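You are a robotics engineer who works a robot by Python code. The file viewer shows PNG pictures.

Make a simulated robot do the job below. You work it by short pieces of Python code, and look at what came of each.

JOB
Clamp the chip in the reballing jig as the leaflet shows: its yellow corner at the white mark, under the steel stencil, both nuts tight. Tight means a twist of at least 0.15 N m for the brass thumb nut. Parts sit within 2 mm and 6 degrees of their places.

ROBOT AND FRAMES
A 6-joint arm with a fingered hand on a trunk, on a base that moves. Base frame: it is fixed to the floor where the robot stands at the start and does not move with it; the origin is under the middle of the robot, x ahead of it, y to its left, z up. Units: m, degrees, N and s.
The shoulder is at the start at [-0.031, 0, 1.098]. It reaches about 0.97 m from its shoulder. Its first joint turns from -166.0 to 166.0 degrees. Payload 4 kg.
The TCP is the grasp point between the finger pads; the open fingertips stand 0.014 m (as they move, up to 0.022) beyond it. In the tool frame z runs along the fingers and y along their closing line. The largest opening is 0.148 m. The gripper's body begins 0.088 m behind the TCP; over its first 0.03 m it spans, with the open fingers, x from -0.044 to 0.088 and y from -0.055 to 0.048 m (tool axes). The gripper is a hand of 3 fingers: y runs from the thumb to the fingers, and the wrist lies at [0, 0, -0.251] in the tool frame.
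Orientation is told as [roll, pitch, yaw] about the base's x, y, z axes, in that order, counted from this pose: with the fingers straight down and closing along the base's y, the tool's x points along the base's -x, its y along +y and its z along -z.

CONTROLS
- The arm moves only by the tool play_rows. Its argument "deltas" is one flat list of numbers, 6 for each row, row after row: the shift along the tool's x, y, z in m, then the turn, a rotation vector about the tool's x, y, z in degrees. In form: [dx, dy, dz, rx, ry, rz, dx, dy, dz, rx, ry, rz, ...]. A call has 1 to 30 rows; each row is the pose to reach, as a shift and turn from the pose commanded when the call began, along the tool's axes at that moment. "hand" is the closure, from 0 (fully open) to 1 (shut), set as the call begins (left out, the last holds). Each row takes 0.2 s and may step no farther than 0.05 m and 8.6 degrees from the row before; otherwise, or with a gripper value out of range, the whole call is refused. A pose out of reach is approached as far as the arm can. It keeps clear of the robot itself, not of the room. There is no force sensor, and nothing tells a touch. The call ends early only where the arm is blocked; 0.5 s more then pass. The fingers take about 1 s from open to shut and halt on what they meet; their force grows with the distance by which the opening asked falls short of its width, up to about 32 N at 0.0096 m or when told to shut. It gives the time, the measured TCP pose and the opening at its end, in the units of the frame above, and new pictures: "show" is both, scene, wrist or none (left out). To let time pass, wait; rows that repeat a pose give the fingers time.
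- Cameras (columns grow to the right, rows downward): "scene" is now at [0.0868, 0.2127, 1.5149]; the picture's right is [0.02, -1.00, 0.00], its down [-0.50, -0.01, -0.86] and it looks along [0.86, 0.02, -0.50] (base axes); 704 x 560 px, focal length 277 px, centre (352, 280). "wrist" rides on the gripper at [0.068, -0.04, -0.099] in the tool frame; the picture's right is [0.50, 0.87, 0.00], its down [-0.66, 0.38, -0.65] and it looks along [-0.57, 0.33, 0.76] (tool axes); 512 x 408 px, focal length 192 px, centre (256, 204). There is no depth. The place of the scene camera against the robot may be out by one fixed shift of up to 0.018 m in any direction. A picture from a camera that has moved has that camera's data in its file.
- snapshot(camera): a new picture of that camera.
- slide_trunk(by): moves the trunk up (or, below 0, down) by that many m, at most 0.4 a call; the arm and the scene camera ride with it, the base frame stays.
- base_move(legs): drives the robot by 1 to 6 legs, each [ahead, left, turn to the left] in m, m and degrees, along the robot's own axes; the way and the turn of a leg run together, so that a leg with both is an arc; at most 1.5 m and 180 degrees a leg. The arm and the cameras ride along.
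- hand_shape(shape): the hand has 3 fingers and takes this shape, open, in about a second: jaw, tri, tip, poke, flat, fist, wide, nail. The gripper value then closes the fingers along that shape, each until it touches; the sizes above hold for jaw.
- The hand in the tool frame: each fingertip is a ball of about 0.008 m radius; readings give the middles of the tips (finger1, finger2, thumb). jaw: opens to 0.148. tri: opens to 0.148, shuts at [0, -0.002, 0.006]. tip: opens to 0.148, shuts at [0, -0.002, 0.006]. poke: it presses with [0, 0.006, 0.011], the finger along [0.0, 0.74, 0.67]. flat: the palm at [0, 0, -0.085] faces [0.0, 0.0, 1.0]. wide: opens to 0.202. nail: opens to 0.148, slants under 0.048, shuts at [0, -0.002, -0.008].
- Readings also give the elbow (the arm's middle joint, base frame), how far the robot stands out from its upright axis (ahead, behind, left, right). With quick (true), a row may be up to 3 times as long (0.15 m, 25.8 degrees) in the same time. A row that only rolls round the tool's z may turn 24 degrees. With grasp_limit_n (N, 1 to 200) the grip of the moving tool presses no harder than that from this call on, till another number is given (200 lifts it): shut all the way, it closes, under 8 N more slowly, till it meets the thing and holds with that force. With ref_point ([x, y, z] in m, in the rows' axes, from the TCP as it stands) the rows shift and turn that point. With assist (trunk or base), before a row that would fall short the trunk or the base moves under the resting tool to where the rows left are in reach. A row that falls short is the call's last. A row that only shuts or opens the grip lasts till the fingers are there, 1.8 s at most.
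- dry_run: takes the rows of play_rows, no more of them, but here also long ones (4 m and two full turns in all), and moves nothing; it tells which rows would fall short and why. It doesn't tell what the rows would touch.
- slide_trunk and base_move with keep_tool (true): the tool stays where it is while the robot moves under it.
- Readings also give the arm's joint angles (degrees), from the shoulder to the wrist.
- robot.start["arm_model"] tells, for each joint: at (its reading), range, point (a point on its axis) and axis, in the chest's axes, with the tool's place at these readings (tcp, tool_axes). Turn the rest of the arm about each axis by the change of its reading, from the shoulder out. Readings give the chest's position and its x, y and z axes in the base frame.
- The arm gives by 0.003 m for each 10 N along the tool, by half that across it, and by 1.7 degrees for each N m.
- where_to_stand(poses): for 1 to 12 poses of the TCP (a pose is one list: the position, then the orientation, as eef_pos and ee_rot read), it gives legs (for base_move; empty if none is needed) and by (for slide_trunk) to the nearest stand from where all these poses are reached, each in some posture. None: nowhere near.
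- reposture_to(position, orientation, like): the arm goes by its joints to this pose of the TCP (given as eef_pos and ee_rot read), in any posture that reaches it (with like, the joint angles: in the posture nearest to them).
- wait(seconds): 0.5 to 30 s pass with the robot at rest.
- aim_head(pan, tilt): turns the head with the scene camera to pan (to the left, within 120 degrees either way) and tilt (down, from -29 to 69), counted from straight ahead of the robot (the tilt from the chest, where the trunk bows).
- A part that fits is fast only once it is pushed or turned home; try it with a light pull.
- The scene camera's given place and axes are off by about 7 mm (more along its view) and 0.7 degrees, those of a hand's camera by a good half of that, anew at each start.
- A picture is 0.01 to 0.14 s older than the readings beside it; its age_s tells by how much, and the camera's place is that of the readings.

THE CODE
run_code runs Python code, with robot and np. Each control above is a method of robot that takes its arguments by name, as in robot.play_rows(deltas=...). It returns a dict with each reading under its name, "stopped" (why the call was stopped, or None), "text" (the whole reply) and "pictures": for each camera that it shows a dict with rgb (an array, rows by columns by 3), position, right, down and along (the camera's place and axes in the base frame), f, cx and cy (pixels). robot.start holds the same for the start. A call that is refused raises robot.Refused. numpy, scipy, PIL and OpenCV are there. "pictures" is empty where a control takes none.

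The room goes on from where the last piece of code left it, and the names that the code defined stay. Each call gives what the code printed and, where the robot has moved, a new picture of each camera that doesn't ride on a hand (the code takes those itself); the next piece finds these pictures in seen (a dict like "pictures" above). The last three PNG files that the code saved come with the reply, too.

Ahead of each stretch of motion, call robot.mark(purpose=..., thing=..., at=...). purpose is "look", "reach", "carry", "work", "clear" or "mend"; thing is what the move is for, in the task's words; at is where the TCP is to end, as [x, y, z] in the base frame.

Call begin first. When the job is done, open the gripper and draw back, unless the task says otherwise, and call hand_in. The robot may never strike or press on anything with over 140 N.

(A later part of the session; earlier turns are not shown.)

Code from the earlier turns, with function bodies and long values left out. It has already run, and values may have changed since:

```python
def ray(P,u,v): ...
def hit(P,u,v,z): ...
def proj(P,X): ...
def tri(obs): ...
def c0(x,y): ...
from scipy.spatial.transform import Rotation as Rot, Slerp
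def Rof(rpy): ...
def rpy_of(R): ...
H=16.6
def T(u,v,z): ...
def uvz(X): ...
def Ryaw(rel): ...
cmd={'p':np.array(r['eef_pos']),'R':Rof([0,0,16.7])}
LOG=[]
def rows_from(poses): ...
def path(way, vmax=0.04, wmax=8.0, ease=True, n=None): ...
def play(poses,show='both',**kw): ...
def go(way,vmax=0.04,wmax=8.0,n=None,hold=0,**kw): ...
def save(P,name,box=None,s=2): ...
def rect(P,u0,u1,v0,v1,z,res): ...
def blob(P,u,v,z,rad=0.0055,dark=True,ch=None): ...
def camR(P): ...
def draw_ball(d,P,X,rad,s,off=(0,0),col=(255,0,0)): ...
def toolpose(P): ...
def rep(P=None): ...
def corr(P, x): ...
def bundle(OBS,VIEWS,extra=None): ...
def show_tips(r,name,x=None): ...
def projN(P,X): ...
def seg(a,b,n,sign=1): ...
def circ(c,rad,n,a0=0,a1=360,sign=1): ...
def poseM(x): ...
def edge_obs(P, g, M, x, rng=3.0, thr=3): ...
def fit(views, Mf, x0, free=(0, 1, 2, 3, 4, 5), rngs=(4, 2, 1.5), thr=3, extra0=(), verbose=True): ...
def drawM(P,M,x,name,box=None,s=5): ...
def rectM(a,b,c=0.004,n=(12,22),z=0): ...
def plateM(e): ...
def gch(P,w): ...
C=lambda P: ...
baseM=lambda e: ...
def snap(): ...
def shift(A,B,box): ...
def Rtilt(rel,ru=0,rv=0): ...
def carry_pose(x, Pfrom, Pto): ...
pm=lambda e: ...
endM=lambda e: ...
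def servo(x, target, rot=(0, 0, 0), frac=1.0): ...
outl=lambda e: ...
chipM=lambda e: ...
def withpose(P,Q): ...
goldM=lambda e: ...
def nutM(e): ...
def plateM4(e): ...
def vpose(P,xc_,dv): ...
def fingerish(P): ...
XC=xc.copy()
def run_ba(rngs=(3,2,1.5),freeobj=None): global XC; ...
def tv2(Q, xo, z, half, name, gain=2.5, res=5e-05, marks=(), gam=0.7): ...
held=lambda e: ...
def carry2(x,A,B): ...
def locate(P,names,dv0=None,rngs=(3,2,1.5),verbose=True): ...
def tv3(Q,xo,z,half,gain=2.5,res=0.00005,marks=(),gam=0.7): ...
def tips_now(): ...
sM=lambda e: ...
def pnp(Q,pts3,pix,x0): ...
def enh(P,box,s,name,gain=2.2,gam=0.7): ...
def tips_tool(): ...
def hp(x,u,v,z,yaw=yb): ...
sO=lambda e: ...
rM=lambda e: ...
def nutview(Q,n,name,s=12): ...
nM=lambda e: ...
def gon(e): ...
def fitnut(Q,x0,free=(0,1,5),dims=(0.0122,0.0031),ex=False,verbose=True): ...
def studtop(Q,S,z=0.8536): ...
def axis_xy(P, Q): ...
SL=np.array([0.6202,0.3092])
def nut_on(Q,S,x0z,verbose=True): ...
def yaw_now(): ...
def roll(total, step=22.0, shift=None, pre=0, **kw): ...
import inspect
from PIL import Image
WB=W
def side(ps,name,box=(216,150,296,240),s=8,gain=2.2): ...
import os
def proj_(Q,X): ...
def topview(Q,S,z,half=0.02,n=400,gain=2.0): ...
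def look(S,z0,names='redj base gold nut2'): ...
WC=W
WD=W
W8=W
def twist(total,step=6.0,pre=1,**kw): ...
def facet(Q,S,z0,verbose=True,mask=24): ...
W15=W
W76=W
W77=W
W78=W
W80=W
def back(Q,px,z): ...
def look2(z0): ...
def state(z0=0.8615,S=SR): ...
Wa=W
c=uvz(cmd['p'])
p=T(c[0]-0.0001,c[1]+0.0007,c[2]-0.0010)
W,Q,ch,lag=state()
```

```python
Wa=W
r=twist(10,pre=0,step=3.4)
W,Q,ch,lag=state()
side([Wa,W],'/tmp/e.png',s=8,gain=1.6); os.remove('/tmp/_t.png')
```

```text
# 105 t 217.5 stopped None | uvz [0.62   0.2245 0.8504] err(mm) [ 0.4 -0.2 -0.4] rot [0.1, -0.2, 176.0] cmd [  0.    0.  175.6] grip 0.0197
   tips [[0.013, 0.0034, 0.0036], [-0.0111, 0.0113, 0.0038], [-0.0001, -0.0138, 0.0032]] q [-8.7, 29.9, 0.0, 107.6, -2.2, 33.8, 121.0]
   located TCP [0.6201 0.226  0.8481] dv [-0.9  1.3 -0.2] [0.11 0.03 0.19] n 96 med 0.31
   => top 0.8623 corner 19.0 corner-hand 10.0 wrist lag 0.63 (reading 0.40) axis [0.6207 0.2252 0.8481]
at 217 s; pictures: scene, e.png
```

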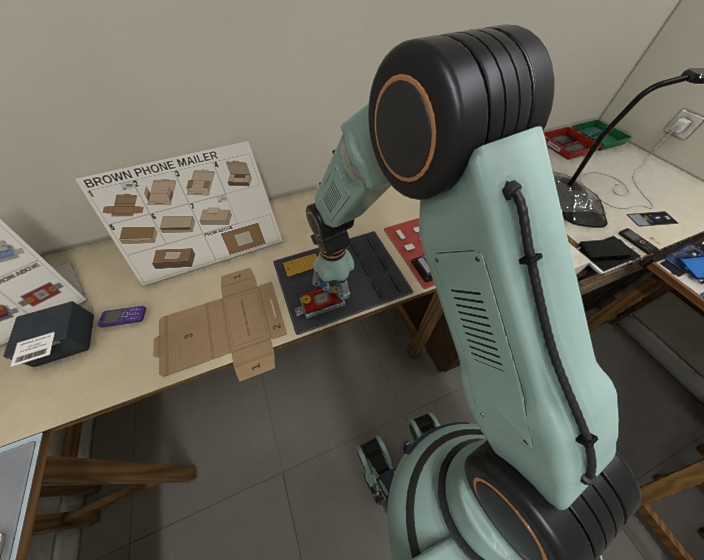

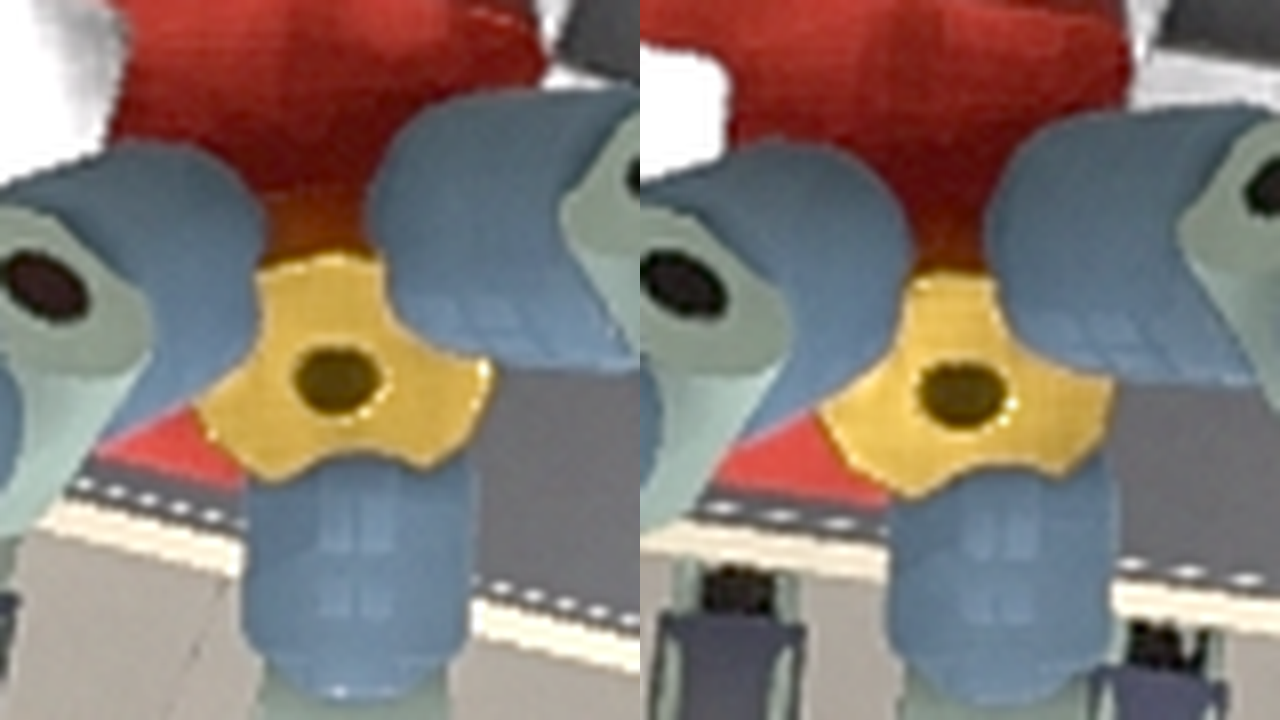

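```python
Wl=W; Ql=Q; rl=LOG[-1]
robot.mark(purpose='clear',thing='second nut',at=[float(v) for v in cmd['p']+np.array([0,0,0.03])])
r=play([(cmd['p'],cmd['R'])],show=None,hand=0.72)
W,Q,ch,lag=state()
print('spring back (map)',uvz(Rot.from_matrix(camR(Ql)@camR(Q).T).as_rotvec(degrees=True)))
# the same from far features, which hardly depend on the hand's shift
import cv2
g0=cv2.cvtColor(Wl['rgb'],cv2.COLOR_RGB2GRAY); g1=cv2.cvtColor(W['rgb'],cv2.COLOR_RGB2GRAY)
m=np.full(g0.shape,255,np.uint8); m[150:,50:460]=0
p0=cv2.goodFeaturesToTrack(g0,300,0.01,5,mask=m); p1,st,er=cv2.calcOpticalFlowPyrLK(g0,g1,p0,None,winSize=(15,15),maxLevel=2)
p0=p0[st==1]; p1=p1[st==1]
def rays(P,p): d=P['along']+np.outer((p[:,0]-P['cx'])/P['f'],P['right'])+np.outer((p[:,1]-P['cy'])/P['f'],P['down']); return d/np.linalg.norm(d,axis=1)[:,None]
d0=rays(Q,p0); d1=rays(Q,p1)
t=(0.814-Q['position'][2])/d0[:,2]; X=np.array([uvz(Q['position']+d*tt) for d,tt in zip(d0,t)])
dist=np.where((t>0)&(X[:,0]>0.575)&(X[:,0]<1.1),t,1.2)
from scipy.optimize import least_squares
def res(x):
    Y=d1*dist[:,None]; Y=Rot.from_rotvec(x[:3]).inv().apply(Y-x[3:]); Y/=np.linalg.norm(Y,axis=1)[:,None]
    return ((Y-d0)*192).ravel()
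s=least_squares(res,np.zeros(6),loss='soft_l1',f_scale=0.1)
print(len(p0),(dist>1).sum(),'rot',uvz(np.degrees(s.x[:3])),'shift mm',uvz(s.x[3:]*1000),np.median(abs(s.fun)))
save(W,'/tmp/w.png')
```

```text
# 106 t 218.6 stopped None | uvz [0.619  0.2252 0.851 ] err(mm) [-0.6  0.5  0.2] rot [0.0, -0.2, 175.8] cmd [  0.    0.  175.6] grip 0.0435
   tips [[0.0246, 0.0154, 0.0048], [-0.0235, 0.0138, 0.0049], [-0.0004, -0.0287, 0.0045]] q [-8.7, 29.7, 0.0, 107.7, -2.3, 34.0, 121.5]
   located TCP [0.6195 0.226  0.8493] dv [ 0.2  1.7 -0.9] [-0.02  0.01  0.02] n 103 med 0.21
   => top 0.8609 corner 20.6 corner-hand 11.6 wrist lag 0.26 (reading 0.20) axis [0.6201 0.2252 0.8493]
spring back (map) [ 0.1672 -0.0774  0.3746]
119 58 rot [ 0.0091 -0.1459  1.3929] shift mm [ 1.1238  1.9111 -1.4456] 0.15889981012733756
at 219 s; pictures: scene, w.png
```

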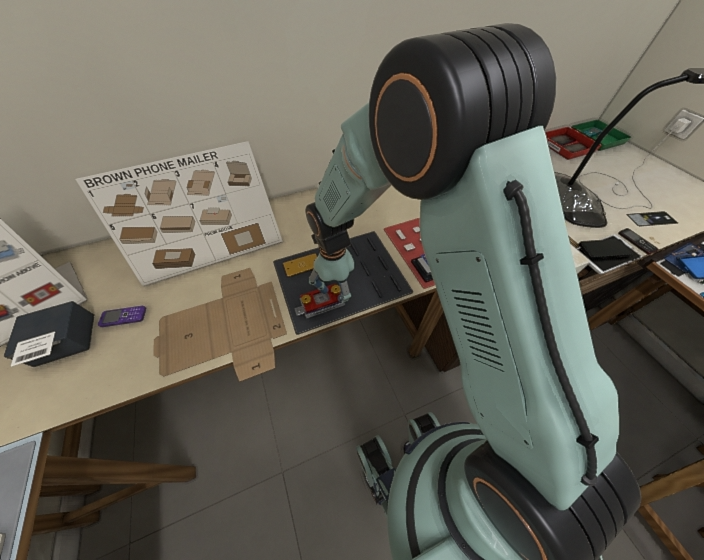

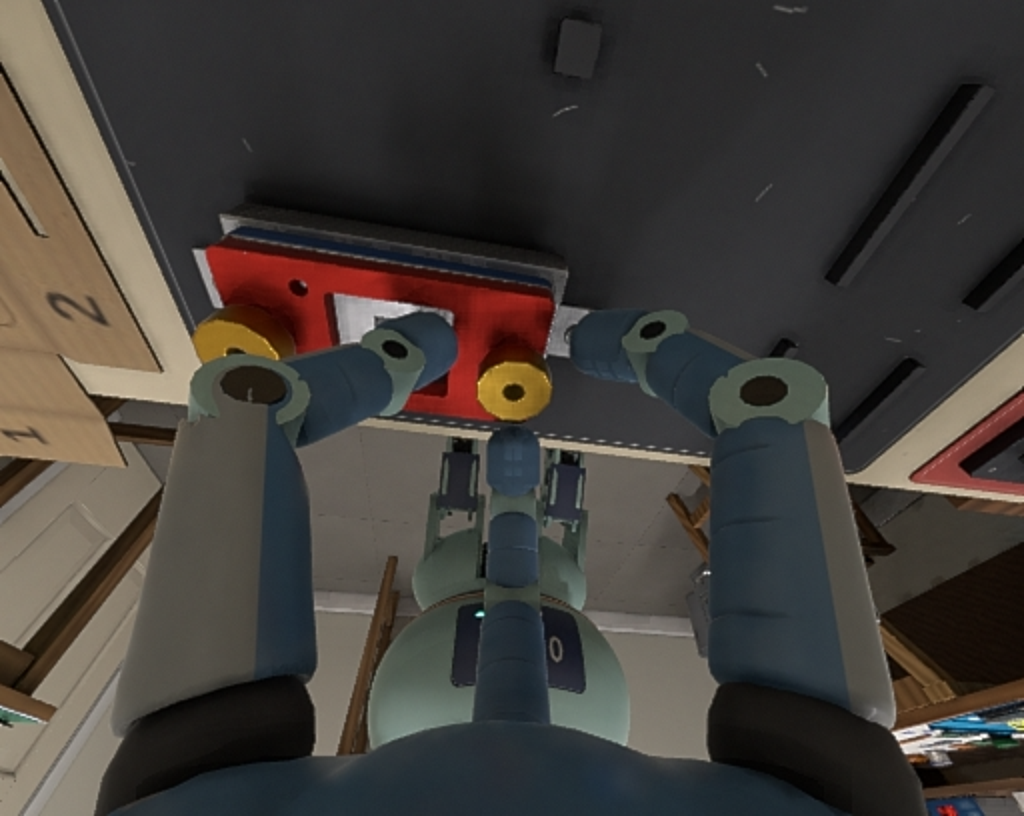

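```python
print(Wl.get('age_s'),W.get('age_s'),[k for k in Wl if k!='rgb'])
im=np.dstack([g0,g1,g1]); im=np.clip(im*2.0,0,255).astype(np.uint8); im=cv2.resize(im,None,fx=3,fy=3,interpolation=cv2.INTER_CUBIC)
for a,b in zip(p0,p1): cv2.arrowedLine(im,tuple((a*3).astype(int)),tuple((a*3+(b-a)*15).astype(int)),(255,255,0),1)
Image.fromarray(im).save('/tmp/e.png')
```

```text
0.098 0.082 ['position', 'right', 'down', 'along', 'f', 'cx', 'cy', 'age_s']
at 219 s; pictures: e.png
```

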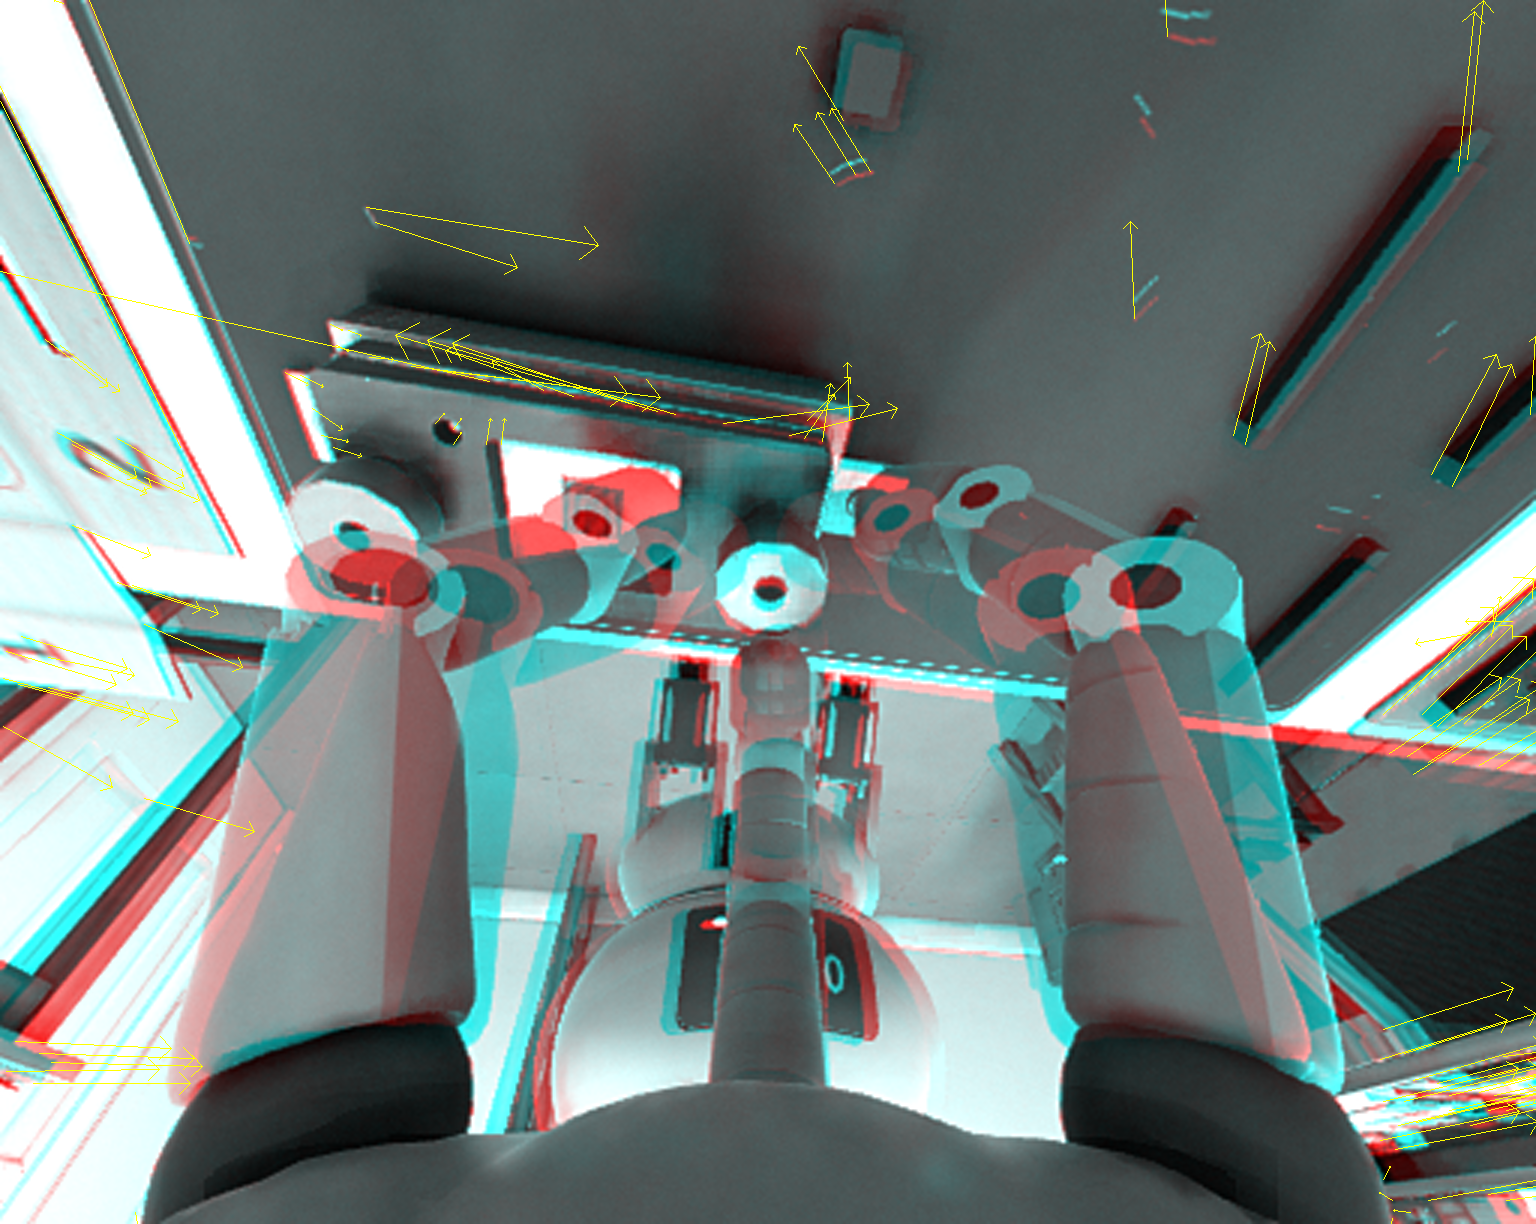

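```python
def relrot(A,B,verbose=True):
    # true minus reported turn of camera A against camera B, from features (table plane or far)
    QA,QB=corr(A,XC),corr(B,XC)
    gA=cv2.cvtColor(A['rgb'],cv2.COLOR_RGB2GRAY); gB=cv2.cvtColor(B['rgb'],cv2.COLOR_RGB2GRAY)
    m=np.full(gA.shape,255,np.uint8)
    cv2.fillPoly(m,[np.array([(35,408),(92,185),(195,150),(320,150),(420,185),(470,408)])],0)
    pA=cv2.goodFeaturesToTrack(gA,400,0.01,4,mask=m)[:,0]
    dA=rays(QA,pA); t=(0.814-QA['position'][2])/dA[:,2]
    X=QA['position']+dA*t[:,None]; U=np.array([uvz(x) for x in X])
    tab=(t>0)&(U[:,0]>0.545)&(U[:,0]<1.1)&(t<0.8); jig=tab&(abs(U[:,0]-0.62)<0.06)&(abs(U[:,1]-0.267)<0.1)
    dist=np.where(tab,t,1.2); X=QA['position']+dA*dist[:,None]
    g=proj_(QB,X).astype(np.float32)
    ok=(~jig)&(g[:,0]>5)&(g[:,0]<507)&(g[:,1]>5)&(g[:,1]<403); ok[ok]&=m[g[ok,1].astype(int),g[ok,0].astype(int)]>0
    pB,st,er=cv2.calcOpticalFlowPyrLK(gA,gB,pA[ok][:,None].copy(),g[ok][:,None].copy(),winSize=(11,11),maxLevel=2,flags=cv2.OPTFLOW_USE_INITIAL_FLOW)
    k=st[:,0]==1; pB=pB[k,0]; dB=rays(QB,pB); Y0=(dA*dist[:,None])[ok][k]
    def res(x):
        Y=QA['position']+x[3:]+Rot.from_rotvec(x[:3]).apply(Y0)-QB['position']; Y/=np.linalg.norm(Y,axis=1)[:,None]
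        return np.concatenate([((Y-dB)*192).ravel(),x[3:]/0.02])
    s=least_squares(res,np.zeros(6),loss='cauchy',f_scale=0.3)
    rep_=uvz(Rot.from_matrix(camR(QA)@camR(QB).T).as_rotvec(degrees=True))[2]
    e=uvz(np.degrees(s.x[:3]))
    if verbose: print('n',k.sum(),'reported dyaw %.2f  true-reported'%rep_,np.round(e,2),' true dyaw %.2f'%(rep_+e[2]),'med %.2f'%np.median(abs(s.fun)),'ages',A['age_s'],B['age_s'])
    return rep_+e[2]
for nm,(A,B) in dict(c67_65=(WC,WB),c71_65=(WD,WB),c71_67=(WD,WC),load=(Wl,W),c77_76=(W77,W76),c80_76=(W80,W76),c77_80=(W77,W80),c78_77=(W78,W77),c76_75=(W76,W15),c78_71=(W78,WD)).items():
    print(nm,end=' '); relrot(A,B)
```

```text
c67_65 n 133 reported dyaw 0.03  true-reported [ 0.06 -0.11  0.55]  true dyaw 0.58 med 0.08 ages 0.096 0.093
c71_65 n 133 reported dyaw 0.23  true-reported [ 0.05 -0.14 -0.12]  true dyaw 0.11 med 0.13 ages 0.084 0.093
c71_67 n 130 reported dyaw 0.20  true-reported [-0.02 -0.04 -0.66]  true dyaw -0.46 med 0.09 ages 0.084 0.096
load n 113 reported dyaw 0.21  true-reported [-0.03 -0.03  1.22]  true dyaw 1.43 med 0.15 ages 0.098 0.082
c77_76 n 38 reported dyaw -19.57  true-reported [ 0.41 -1.3  -0.66]  true dyaw -20.24 med 1.27 ages 0.105 0.105
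c80_76 n 40 reported dyaw -14.99  true-reported [ 0.24  0.09 -0.31]  true dyaw -15.31 med 0.96 ages 0.091 0.105
c77_80 n 94 reported dyaw -4.58  true-reported [ 0.18  0.04 -0.26]  true dyaw -4.84 med 0.35 ages 0.105 0.091
c78_77 n 44 reported dyaw -14.37  true-reported [-0.03 -0.49  0.11]  true dyaw -14.26 med 1.60 ages 0.106 0.105
c76_75 n 62 reported dyaw -15.95  true-reported [-0.34 -0.22  0.48]  true dyaw -15.47 med 2.06 ages 0.105 0.088
c78_71 n 37 reported dyaw 16.18  true-reported [-0.28 -0.12  0.11]  true dyaw 16.30 med 2.54 ages 0.106 0.084
at 219 s; pictures: none, as the robot has not moved
```

```python
for k in range(3):
    P=snap(); rep(P); relrot(P,W)
WREF=P
```

```text
   cam-based TCP [0.6193 0.2243 0.8502] err mm [-0.3  -0.41 -0.58] rot err(u,v,z) [0.05 0.17 0.24]
n 116 reported dyaw 0.00  true-reported [-0. -0. -0.]  true dyaw -0.00 med 0.03 ages 0.082 0.082
   cam-based TCP [0.6193 0.2243 0.8502] err mm [-0.3  -0.41 -0.58] rot err(u,v,z) [0.05 0.17 0.24]
n 112 reported dyaw 0.00  true-reported [ 0. -0. -0.]  true dyaw -0.00 med 0.04 ages 0.082 0.082
   cam-based TCP [0.6193 0.2243 0.8502] err mm [-0.3  -0.41 -0.58] rot err(u,v,z) [0.05 0.17 0.24]
n 109 reported dyaw 0.00  true-reported [ 0. -0. -0.]  true dyaw -0.00 med 0.05 ages 0.082 0.082
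at 219 s; pictures: none, as the robot has not moved
```

```python
src=inspect.getsource(locate).replace('def locate','def locate_free').replace('d[:3]/0.001,d[3:]/np.radians(0.07)','d[:3]/0.005,d[3:]/np.radians(1.0)').replace('rngs=(3,2,1.5)','rngs=(5,3,2,1.5)')
exec(src)
def true_lag(P,Rc):
    t,R=toolpose(P); Q=locate_free(P,'redj base gold',verbose=False); D=camR(Q)@camR(corr(P,XC)).T
    return uvz(Rot.from_matrix(D@R@Rc.T).as_rotvec(degrees=True)), uvz(Rot.from_matrix(R@Rc.T).as_rotvec(degrees=True))
print('loaded',true_lag(Wl,cmd['R'])); print('open',true_lag(W,cmd['R']))
for P,y,nm in [(W8,-127.4,'74'),(W15,-151.4,'75'),(W76,-167.4,'76'),(W77,172.6,'77'),(W78,158.6,'78'),(W80,177.6,'80'),(WD,142.6,'71'),(WC,142.6,'67'),(WB,142.6,'65')]:
    print(nm,np.round(true_lag(P,Ryaw(y-H)),2).tolist())
```

```text
loaded (array([0.7145, 1.1513, 1.2185]), array([0.091 , 0.0749, 0.4467]))
open (array([ 0.6756,  1.1321, -0.159 ]), array([0.0494, 0.1661, 0.2369]))
74 [[0.11, -0.18, 0.12], [-0.11, -0.1, 0.03]]
75 [[0.09, 0.05, 0.36], [-0.01, 0.15, 0.06]]
76 [[-0.11, -0.4, 0.57], [0.03, 0.18, 0.11]]
77 [[0.36, 1.05, 0.56], [0.2, -0.18, 0.54]]
78 [[-0.86, 0.79, 0.73], [-0.04, -0.18, 0.18]]
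80 [[-1.35, 0.74, 1.07], [0.15, 0.11, 0.12]]
71 [[-0.32, 0.3, 0.09], [-0.08, -0.05, -0.01]]
67 [[-0.49, 0.41, 0.62], [-0.04, -0.15, -0.21]]
65 [[-0.48, 0.65, 0.1], [0.23, -0.07, -0.24]]
at 219 s; pictures: none, as the robot has not moved
```

```python
robot.mark(purpose='work',thing='second nut',at=[float(v) for v in cmd['p']])
Wa=W
r=twist(22,pre=1,step=3.7,hand=0.95,grasp_limit_n=24)
Wm=snap()
r2=robot.wait(seconds=0.5); LOG.append(r2); print(r2['t'],r2['ee_rot'],r2['joint angles'],r2['fingertips'],uvz(r2['eef_pos'])-uvz(cmd['p']))
W,Q,ch,lag=state(); rep(Wm); rep(W); relrot(Wm,W)
WL1=W
side([Wa,W],'/tmp/e.png',s=8,gain=1.6); os.remove('/tmp/_t.png')
```

```text
# 107 t 221.1 stopped None | uvz [0.6182 0.2254 0.8501] err(mm) [-1.4  0.7 -0.7] rot [-0.1, 0.0, 153.9] cmd [  0.    0.  153.6] grip 0.0239
   tips [[0.0176, 0.0055, 0.0056], [-0.0121, 0.0106, 0.0039], [-0.0005, -0.0165, 0.0039]] q [-8.8, 29.7, 0.0, 108.1, -2.3, 33.4, 143.4]
221.6 [-0.1, 0.0, 154.0] [-8.8, 29.7, 0.0, 108.0, -2.3, 33.4, 143.3] [[0.0159, 0.0066, 0.0053], [-0.0121, 0.0106, 0.0039], [0.0001, -0.0171, 0.0048]] [-0.0013  0.0003 -0.0007]
   located TCP [0.6197 0.2268 0.8476] dv [-0.8  0.7 -1.1] [-0.01  0.02  0.01] n 103 med 0.22
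   => top 0.8607 corner 20.3 corner-hand 3.3 wrist lag 0.39 (reading 0.40) axis [0.62   0.2259 0.8476]
   cam-based TCP [0.6204 0.2264 0.8487] err mm [ 0.76  1.71 -2.08] rot err(u,v,z) [ 0.07 -0.15  0.3 ]
   cam-based TCP [0.6205 0.2262 0.8487] err mm [ 0.9   1.45 -2.09] rot err(u,v,z) [ 0.07 -0.16  0.39]
n 139 reported dyaw -0.08  true-reported [-0.   -0.01  0.04]  true dyaw -0.04 med 0.07 ages 0.083 0.093
at 222 s; pictures: scene, e.png
```

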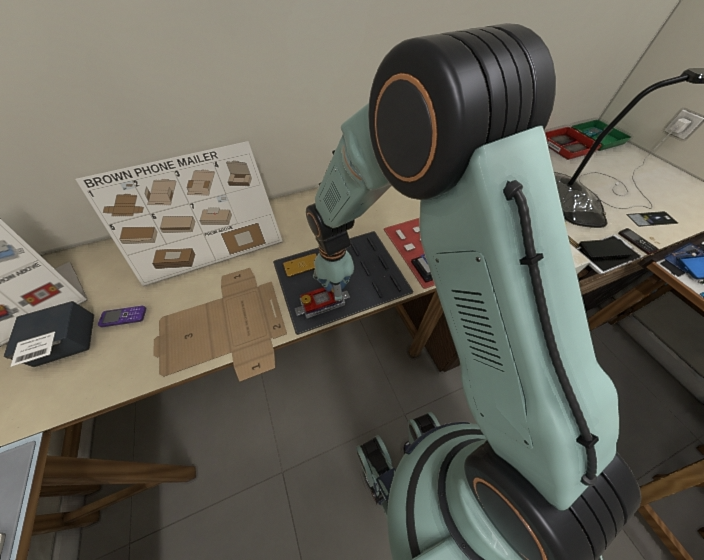

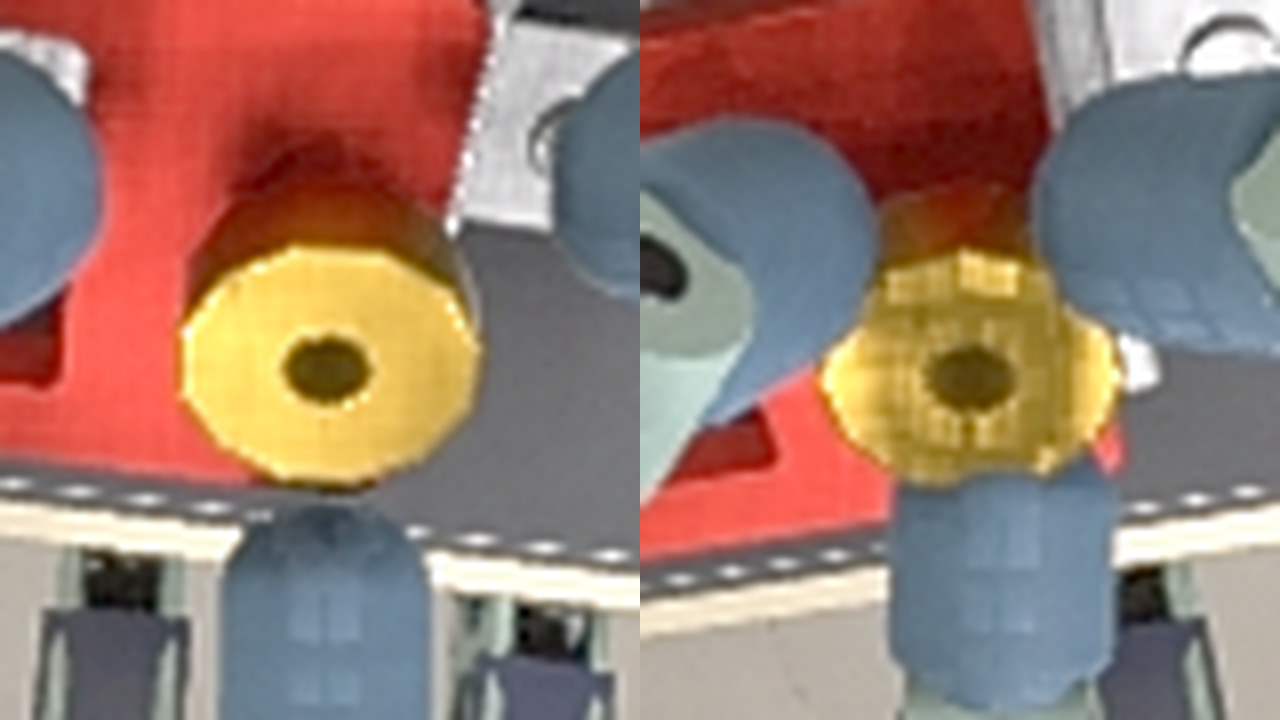

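```python
r=play([(cmd['p'],cmd['R'])],show=None,hand=0.72)
r2=robot.wait(seconds=0.5); LOG.append(r2); print(r2['t'],r2['ee_rot'],r2['joint angles'])
W,Q,ch,lag=state(); rep(W); relrot(WL1,W)
print(true_lag(WL1,cmd['R']),true_lag(W,cmd['R']))
```

```text
# 109 t 222.9 stopped None | uvz [0.6189 0.2247 0.8506] err(mm) [-0.7 -0.  -0.2] rot [-0.1, 0.0, 153.7] cmd [  0.    0.  153.6] grip 0.0408
   tips [[0.0252, 0.0139, 0.0053], [-0.0235, 0.0146, 0.0056], [0.0002, -0.0283, 0.0052]] q [-8.7, 29.7, 0.0, 107.9, -2.3, 33.6, 143.7]
223.4 [-0.1, 0.0, 153.7] [-8.8, 29.7, 0.0, 107.9, -2.3, 33.6, 143.7]
   located TCP [0.6189 0.2268 0.8471] dv [-0.3  2.3 -1.4] [-0.02  0.07 -0.01] n 99 med 0.16
   => top 0.8613 corner 18.8 corner-hand 1.8 wrist lag -0.03 (reading 0.10) axis [0.6191 0.2258 0.8471]
   cam-based TCP [0.6191 0.2244 0.8486] err mm [-0.47 -0.26 -2.21] rot err(u,v,z) [-0.02 -0.08 -0.02]
n 141 reported dyaw 0.40  true-reported [-0.06  0.02 -0.05]  true dyaw 0.35 med 0.06 ages 0.093 0.104
(array([ 1.5859,  0.7527, -0.3289]), array([ 0.0707, -0.1585,  0.3861])) (array([-0.0984,  1.4429,  0.0286]), array([-0.0163, -0.0797, -0.0162]))
at 223 s; pictures: scene
```

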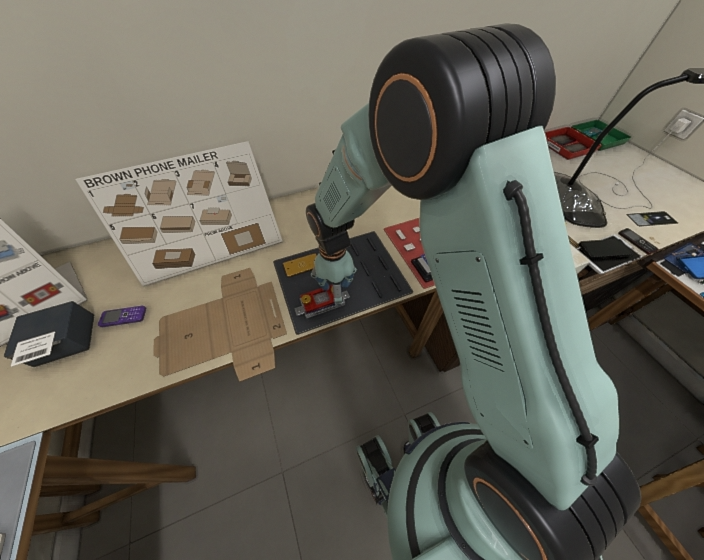

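```python
p0=uvz(cmd['p']); y0=yaw_now(); tg=np.array([0.6198,0.3087]); y1=178.0; zt=0.8513
robot.mark(purpose='reach',thing='first nut',at=[float(v) for v in T(tg[0],tg[1],zt)])
zs=[0.858,0.868,0.874,0.876,0.876,0.874,0.869,0.861,0.8545,zt]; es=[0,0.01,0.12,0.37,0.66,0.9,0.99,1,1,1]
ps=[(T(*(p0[:2]+(tg-p0[:2])*e),z),Ryaw(y0+(y1-y0)*min(1,max(0,(i)/7)))) for i,(z,e) in enumerate(zip(zs,es))]
r=play(ps,show=None)
W,Q,ch,lag=state(S=SL); WO1=W
side([W],'/tmp/e.png',s=8,gain=1.6); os.remove('/tmp/_t.png'); save(W,'/tmp/w.png')
```

```text
# 111 t 225.9 stopped None | uvz [0.6195 0.3088 0.8518] err(mm) [-0.3  0.1  0.5] rot [0.0, 0.0, -165.5] cmd [   0.     0.  -165.4] grip 0.041
   tips [[0.0252, 0.0139, 0.0053], [-0.0235, 0.0146, 0.0056], [0.0002, -0.0283, 0.0052]] q [-18.4, 32.0, 0.0, 103.5, -4.9, 36.1, 114.4]
   located TCP [0.6197 0.3104 0.8494] dv [ 0.5 -0.8 -1.5] [0.02 0.03 0.08] n 91 med 0.16
   => top 0.8616 corner 11.3 corner-hand 13.3 wrist lag -0.07 (reading -0.10) axis [0.6206 0.3099 0.8494]
at 226 s; pictures: scene, e.png, w.png
```

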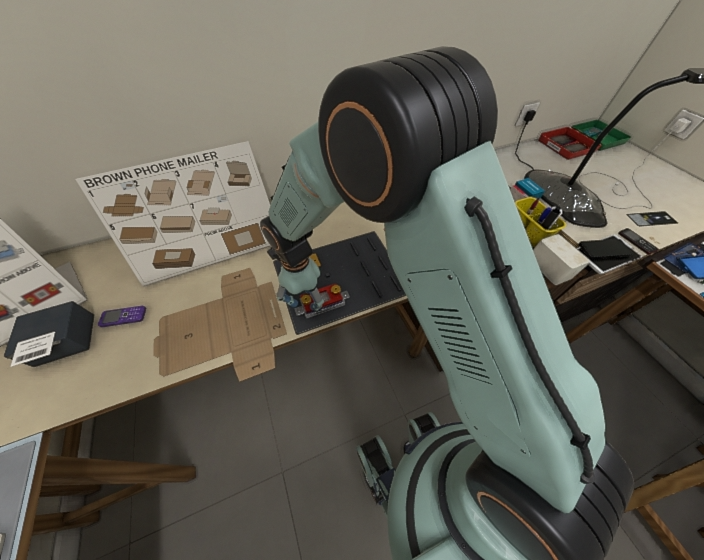

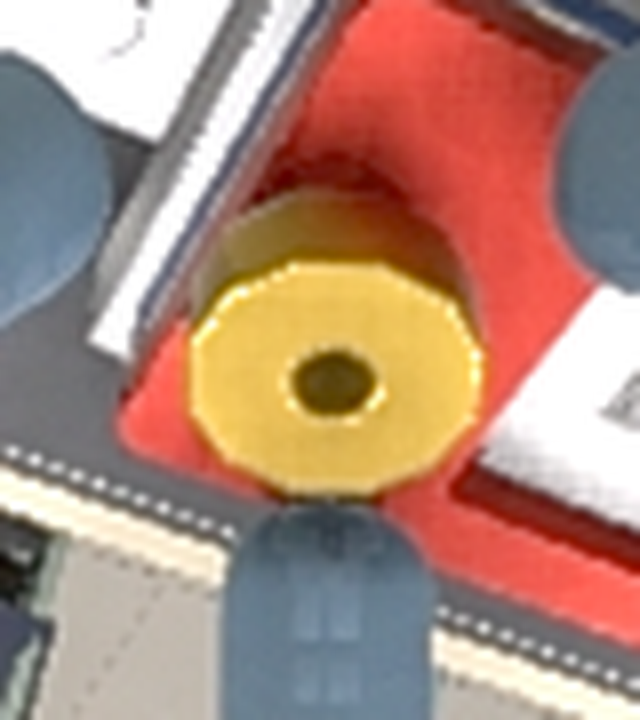

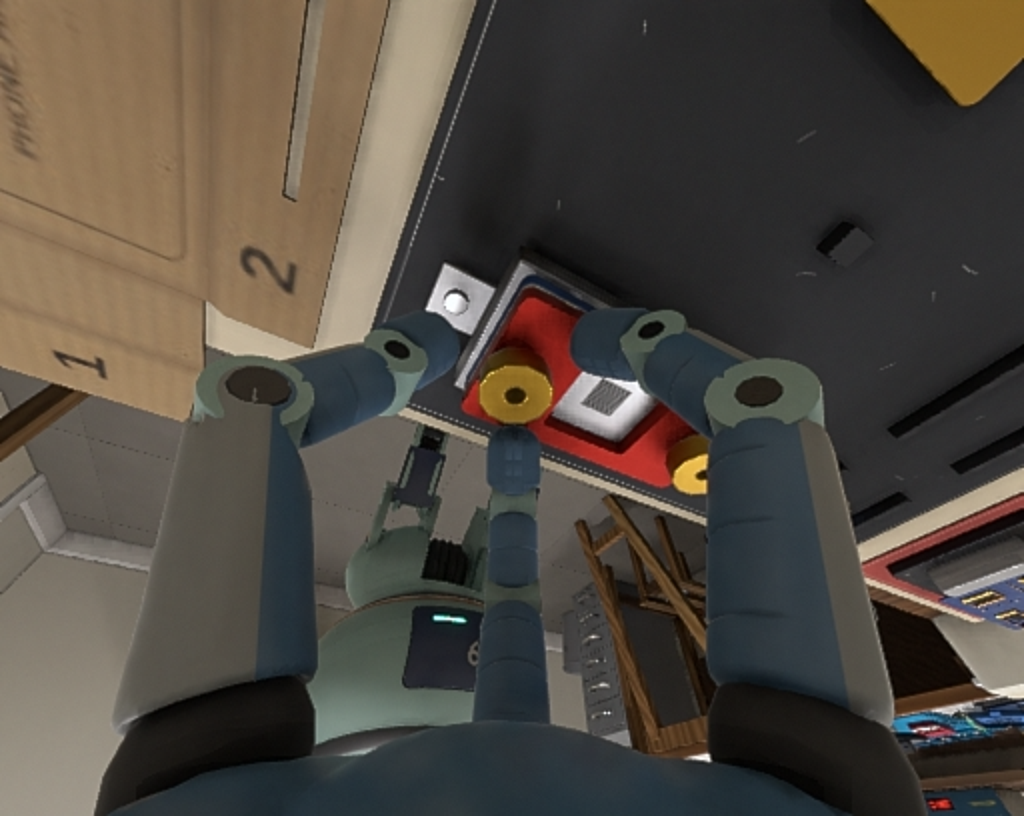

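```python
robot.mark(purpose='work',thing='first nut',at=[float(v) for v in cmd['p']])
r=twist(26,pre=1,step=3.8,hand=0.95,grasp_limit_n=24)
r2=robot.wait(seconds=0.5); LOG.append(r2); print(r2['t'],r2['ee_rot'],r2['joint angles'],r2['fingertips'],uvz(r2['eef_pos'])-uvz(cmd['p']))
W,Q,ch,lag=state(S=SL); rep(W)
WL2=W
side([WO1,W],'/tmp/e.png',s=8,gain=1.6); os.remove('/tmp/_t.png')
```

```text
# 112 t 228.4 stopped None | uvz [0.6215 0.3095 0.8493] err(mm) [ 1.7  0.8 -2. ] rot [0.2, -0.2, 168.8] cmd [  0.    0.  168.6] grip 0.0203
   tips [[0.0151, 0.0047, 0.0048], [-0.0134, 0.0115, 0.0047], [-0.0004, -0.0158, 0.0047]] q [-18.2, 32.2, 0.0, 103.3, -4.5, 36.3, 139.6]
228.9 [0.2, -0.2, 168.8] [-18.2, 32.2, 0.0, 103.3, -4.5, 36.4, 139.5] [[0.0151, 0.0047, 0.0048], [-0.0137, 0.0114, 0.0056], [-0.0004, -0.0158, 0.0047]] [ 0.0019  0.0007 -0.002 ]
   located TCP [0.6207 0.3096 0.8484] dv [ 0.4  1.1 -0.8] [0.03 0.07 0.09] n 86 med 0.19
   => top 0.8613 corner 8.7 corner-hand 6.7 wrist lag 0.36 (reading 0.20) axis [0.6212 0.3087 0.8484]
   cam-based TCP [0.6204 0.3085 0.8492] err mm [ 0.58 -0.15 -2.07] rot err(u,v,z) [-0.    0.24  0.27]
at 229 s; pictures: scene, e.png
```

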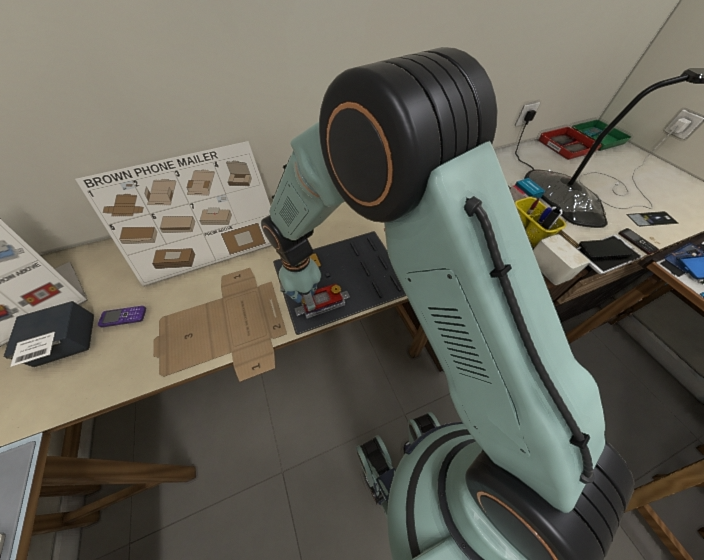

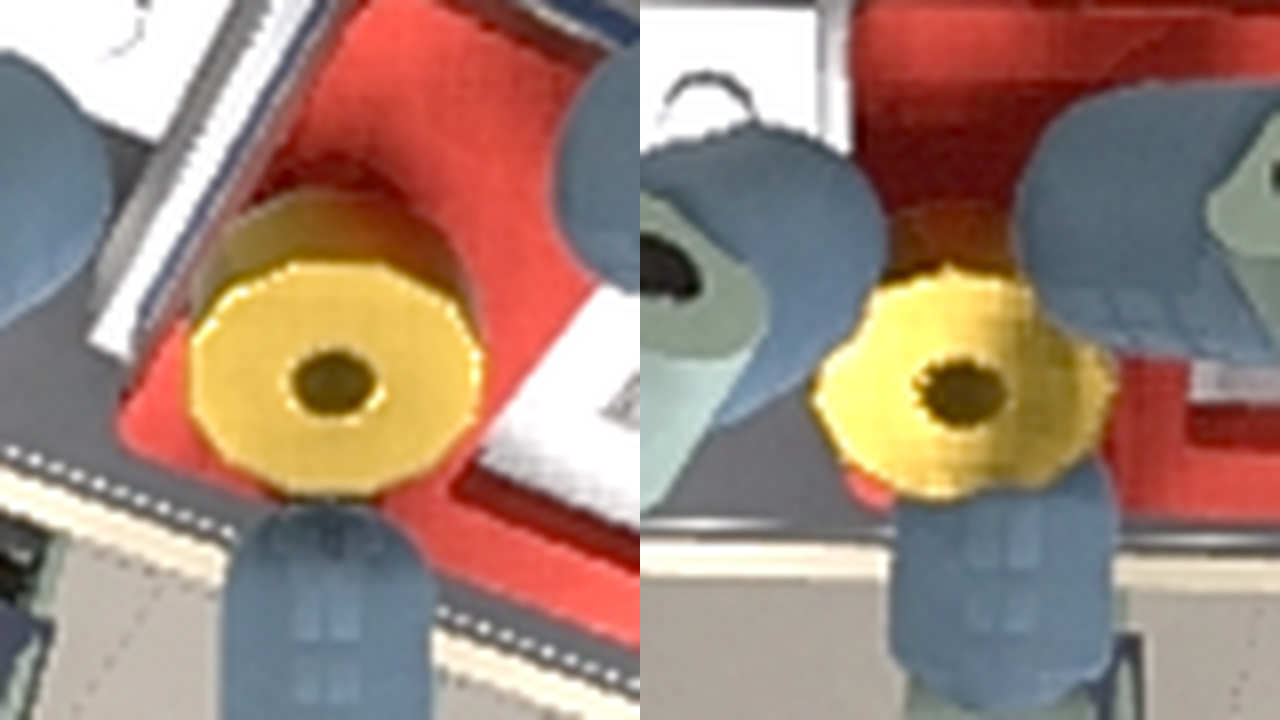

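```python
robot.mark(purpose='clear',thing='first nut',at=[float(v) for v in cmd['p']+np.array([0,0,0.1])])
r=play([(cmd['p'],cmd['R'])],show=None,hand=0.72)
W,Q,ch,lag=state(S=SL); rep(W); relrot(WL2,W)
side([WL2,W],'/tmp/e.png',s=8,gain=1.6); os.remove('/tmp/_t.png')
```

```text
# 114 t 230.1 stopped None | uvz [0.619  0.3087 0.8528] err(mm) [-0.8  0.   1.5] rot [0.3, -0.2, 168.7] cmd [  0.    0.  168.6] grip 0.0428
   tips [[0.0251, 0.0151, 0.0057], [-0.0245, 0.0132, 0.0056], [-0.0002, -0.0286, 0.0059]] q [-18.4, 32.0, 0.0, 103.4, -4.6, 36.5, 139.9]
   located TCP [0.6183 0.309  0.8489] dv [ 0.2  0.2 -1.2] [0.04 0.09 0.02] n 106 med 0.25
   => top 0.8614 corner 6.7 corner-hand 4.7 wrist lag 0.17 (reading 0.10) axis [0.6188 0.3082 0.8489]
   cam-based TCP [0.6182 0.3088 0.8501] err mm [-1.65  0.15 -1.17] rot err(u,v,z) [-0.07  0.24  0.15]
n 183 reported dyaw 0.13  true-reported [-0.03 -0.04 -0.04]  true dyaw 0.09 med 0.07 ages 0.112 0.096
at 230 s; pictures: scene, e.png
```

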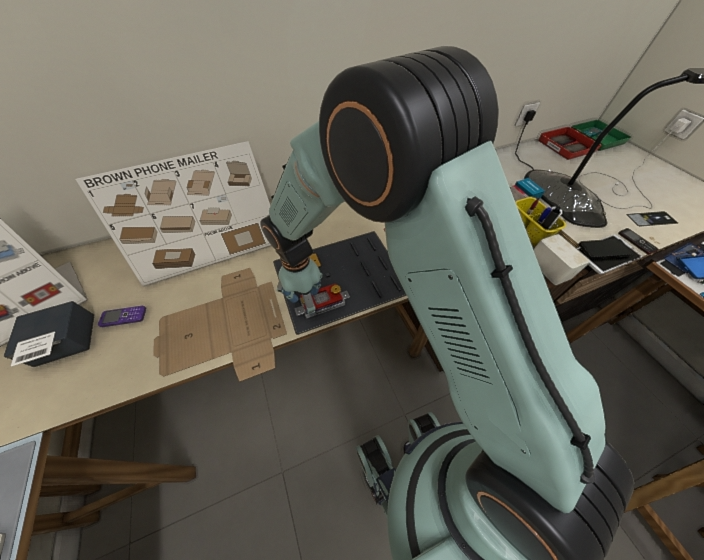

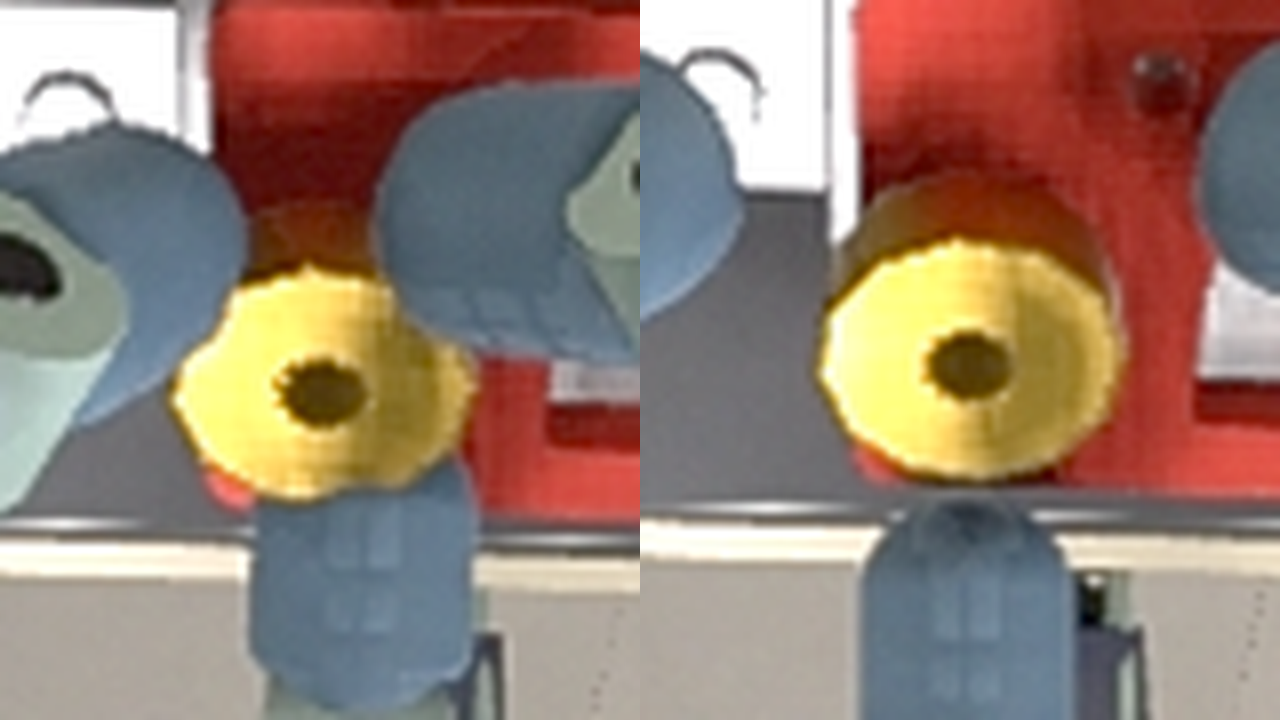

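```python
robot.mark(purpose='work',thing='first nut',at=[float(v) for v in cmd['p']])
r=roll(-49,step=23,shift=T(0.0006,0.0005,0)-T(0,0,0))
Wa,Qa,ch,lag=state(S=SL)
def brisk(steps,pre=2,hold=1,**kw):
    rows=[[0]*6]*pre+[[0,0,0,0,0,a] for a in np.cumsum(steps)]; rows+=[rows[-1]]*hold
    r=robot.play_rows(deltas=[float(x) for row in rows for x in row],**kw)
    cmd['R']=cmd['R']@Rot.from_rotvec([0,0,float(np.sum(steps))],degrees=True).as_matrix(); LOG.append(r)
    print('#',len(LOG)-1,'t',r['t'],'stopped',r['stopped'],'| uvz',uvz(r['eef_pos']),'err(mm)',np.round(1000*(uvz(r['eef_pos'])-uvz(cmd['p'])),1),'rot',r['ee_rot'],'cmd',np.round(rpy_of(cmd['R']),1),'grip',r['grip_width'])
    print('   tips',r['fingertips'],'q',r['joint angles'])
    return r
r=brisk([21],hand=1.0,grasp_limit_n=32)
W,Q,ch,lag=state(S=SL); rep(W)
side([Wa,W],'/tmp/e.png',s=8,gain=1.6); os.remove('/tmp/_t.png')
```

```text
# 115 t 231.4 stopped None | uvz [0.6192 0.3094 0.852 ] err(mm) [-1.2  0.2  0.7] rot [-0.2, 0.2, -142.0] cmd [   0.     0.  -142.4] grip 0.0428
   tips [[0.0247, 0.0144, 0.0055], [-0.0245, 0.0132, 0.0056], [-0.0002, -0.0286, 0.0059]] q [-18.3, 32.0, 0.0, 103.4, -4.4, 36.1, 90.5]
   located TCP [0.62   0.3102 0.8497] dv [-0.9  0.3 -1.9] [-0.08  0.14  0.13] n 147 med 0.16
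   => top 0.8616 corner 8.3 corner-hand 17.3 wrist lag 0.36 (reading 0.40) axis [0.6209 0.31   0.8497]
# 116 t 234.2 stopped None | uvz [0.6202 0.3085 0.8505] err(mm) [-0.2 -0.7 -0.8] rot [-0.1, -0.1, -163.2] cmd [   0.     0.  -163.4] grip 0.0208
   tips [[0.0149, 0.0044, 0.0035], [-0.0128, 0.0134, 0.0052], [0.0001, -0.0162, 0.0047]] q [-18.3, 32.1, 0.0, 103.3, -4.6, 36.3, 111.8]
   located TCP [0.6206 0.3101 0.8487] dv [-0.8  0.3 -0. ] [ 0.02 -0.08  0.09] n 71 med 0.16
   => top 0.8616 corner 7.0 corner-hand 7.0 wrist lag 0.27 (reading 0.20) axis [0.6214 0.3095 0.8487]
   cam-based TCP [0.6213 0.3098 0.8487] err mm [ 0.91  0.6  -2.6 ] rot err(u,v,z) [-0.04  0.14  0.18]
at 234 s; pictures: scene, e.png
```

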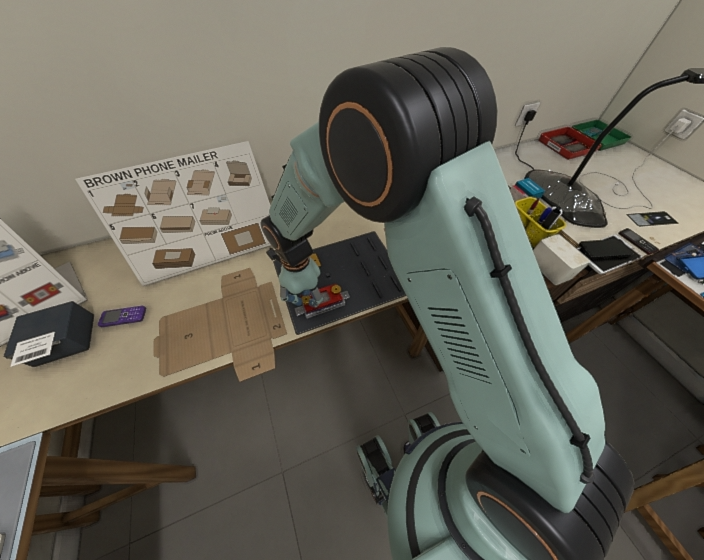

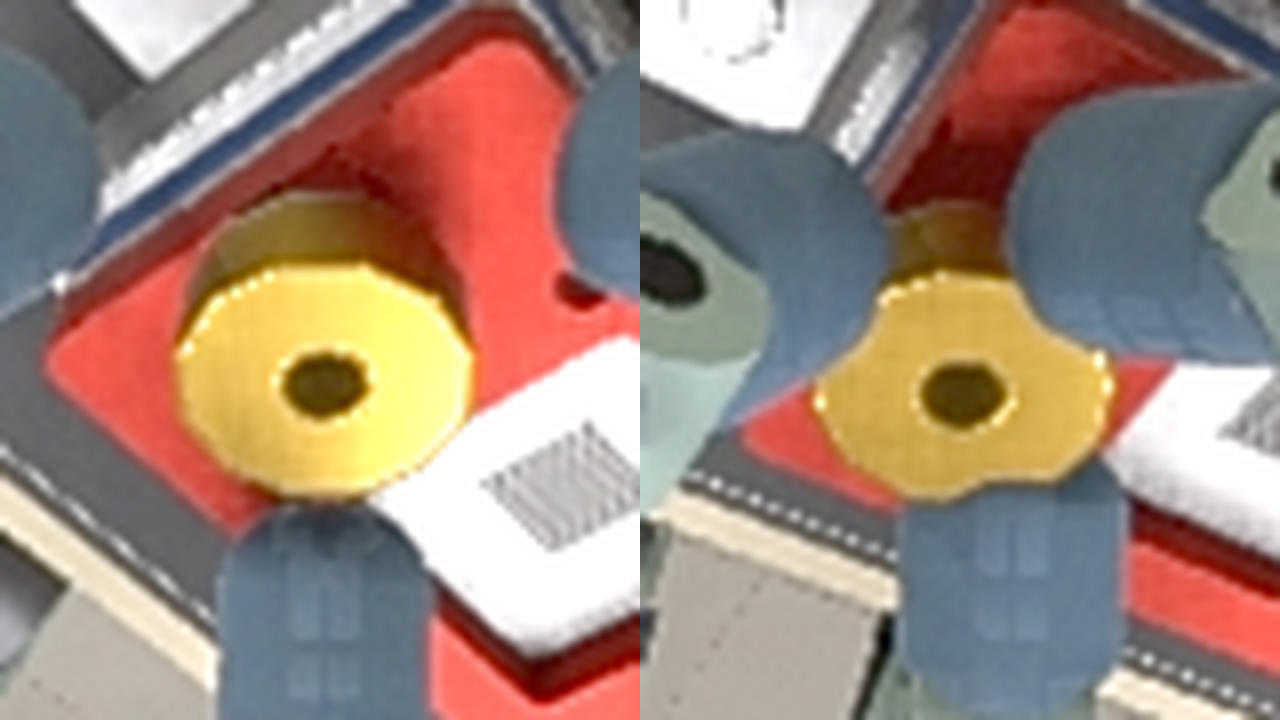

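```python
WL3=W
r=play([(cmd['p'],cmd['R'])],show=None,hand=0.75)
W,Q,ch,lag=state(S=SL); relrot(WL3,W)
def ecc(p0,angs,ds,hold=1,**kw):
    # turn about the nut's axis (p0) while the hand stands d behind the thumb's way
    R0=cmd['R']; ps=[]
    for a,d in zip(angs,ds):
        R=R0@Rot.from_rotvec([0,0,a],degrees=True).as_matrix(); ps.append((p0+R@np.array([-d,0,0]),R))
    return play(ps+[ps[-1]]*hold,show=None,**kw)
back=(ch-17)%30; print('roll back',back)
r=roll(-(back if back>16 else back+30),step=23,shift=[0,0,-0.0004])
Wa,Qa,ch,lag=state(S=SL)
```

```text
# 117 t 235.9 stopped None | uvz [0.6193 0.3087 0.8508] err(mm) [-1.1 -0.5 -0.5] rot [0.0, 0.0, -163.5] cmd [   0.     0.  -163.4] grip 0.0355
   tips [[0.0233, 0.0132, 0.0067], [-0.0229, 0.0132, 0.0062], [0.0001, -0.0264, 0.006]] q [-18.4, 32.1, 0.0, 103.4, -4.7, 36.3, 112.1]
   located TCP [0.6193 0.3102 0.8494] dv [-0.8 -0.   0.1] [-0.03 -0.07  0.07] n 86 med 0.17
   => top 0.8617 corner 6.8 corner-hand 6.8 wrist lag 0.03 (reading -0.10) axis [0.6202 0.3096 0.8493]
n 211 reported dyaw 0.22  true-reported [ 0.1  -0.1  -0.06]  true dyaw 0.16 med 0.10 ages 0.088 0.088
roll back 19.7922779743852
# 118 t 236.9 stopped None | uvz [0.6193 0.3087 0.8508] err(mm) [-1.1 -0.5 -0.1] rot [0.1, -0.2, -143.7] cmd [   0.     0.  -143.6] grip 0.0355
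   tips [[0.0233, 0.0132, 0.0067], [-0.0229, 0.0132, 0.0062], [0.0001, -0.0264, 0.006]] q [-18.4, 32.1, 0.0, 103.5, -4.9, 36.2, 92.6]
   located TCP [0.619  0.3097 0.8488] dv [-1.3 -0.6 -0.8] [-0.08 -0.07 -0.36] n 132 med 0.17
   => top 0.8617 corner 7.9 corner-hand 18.1 wrist lag -0.50 (reading -0.09) axis [0.62   0.3095 0.8488]
at 237 s; pictures: scene
```

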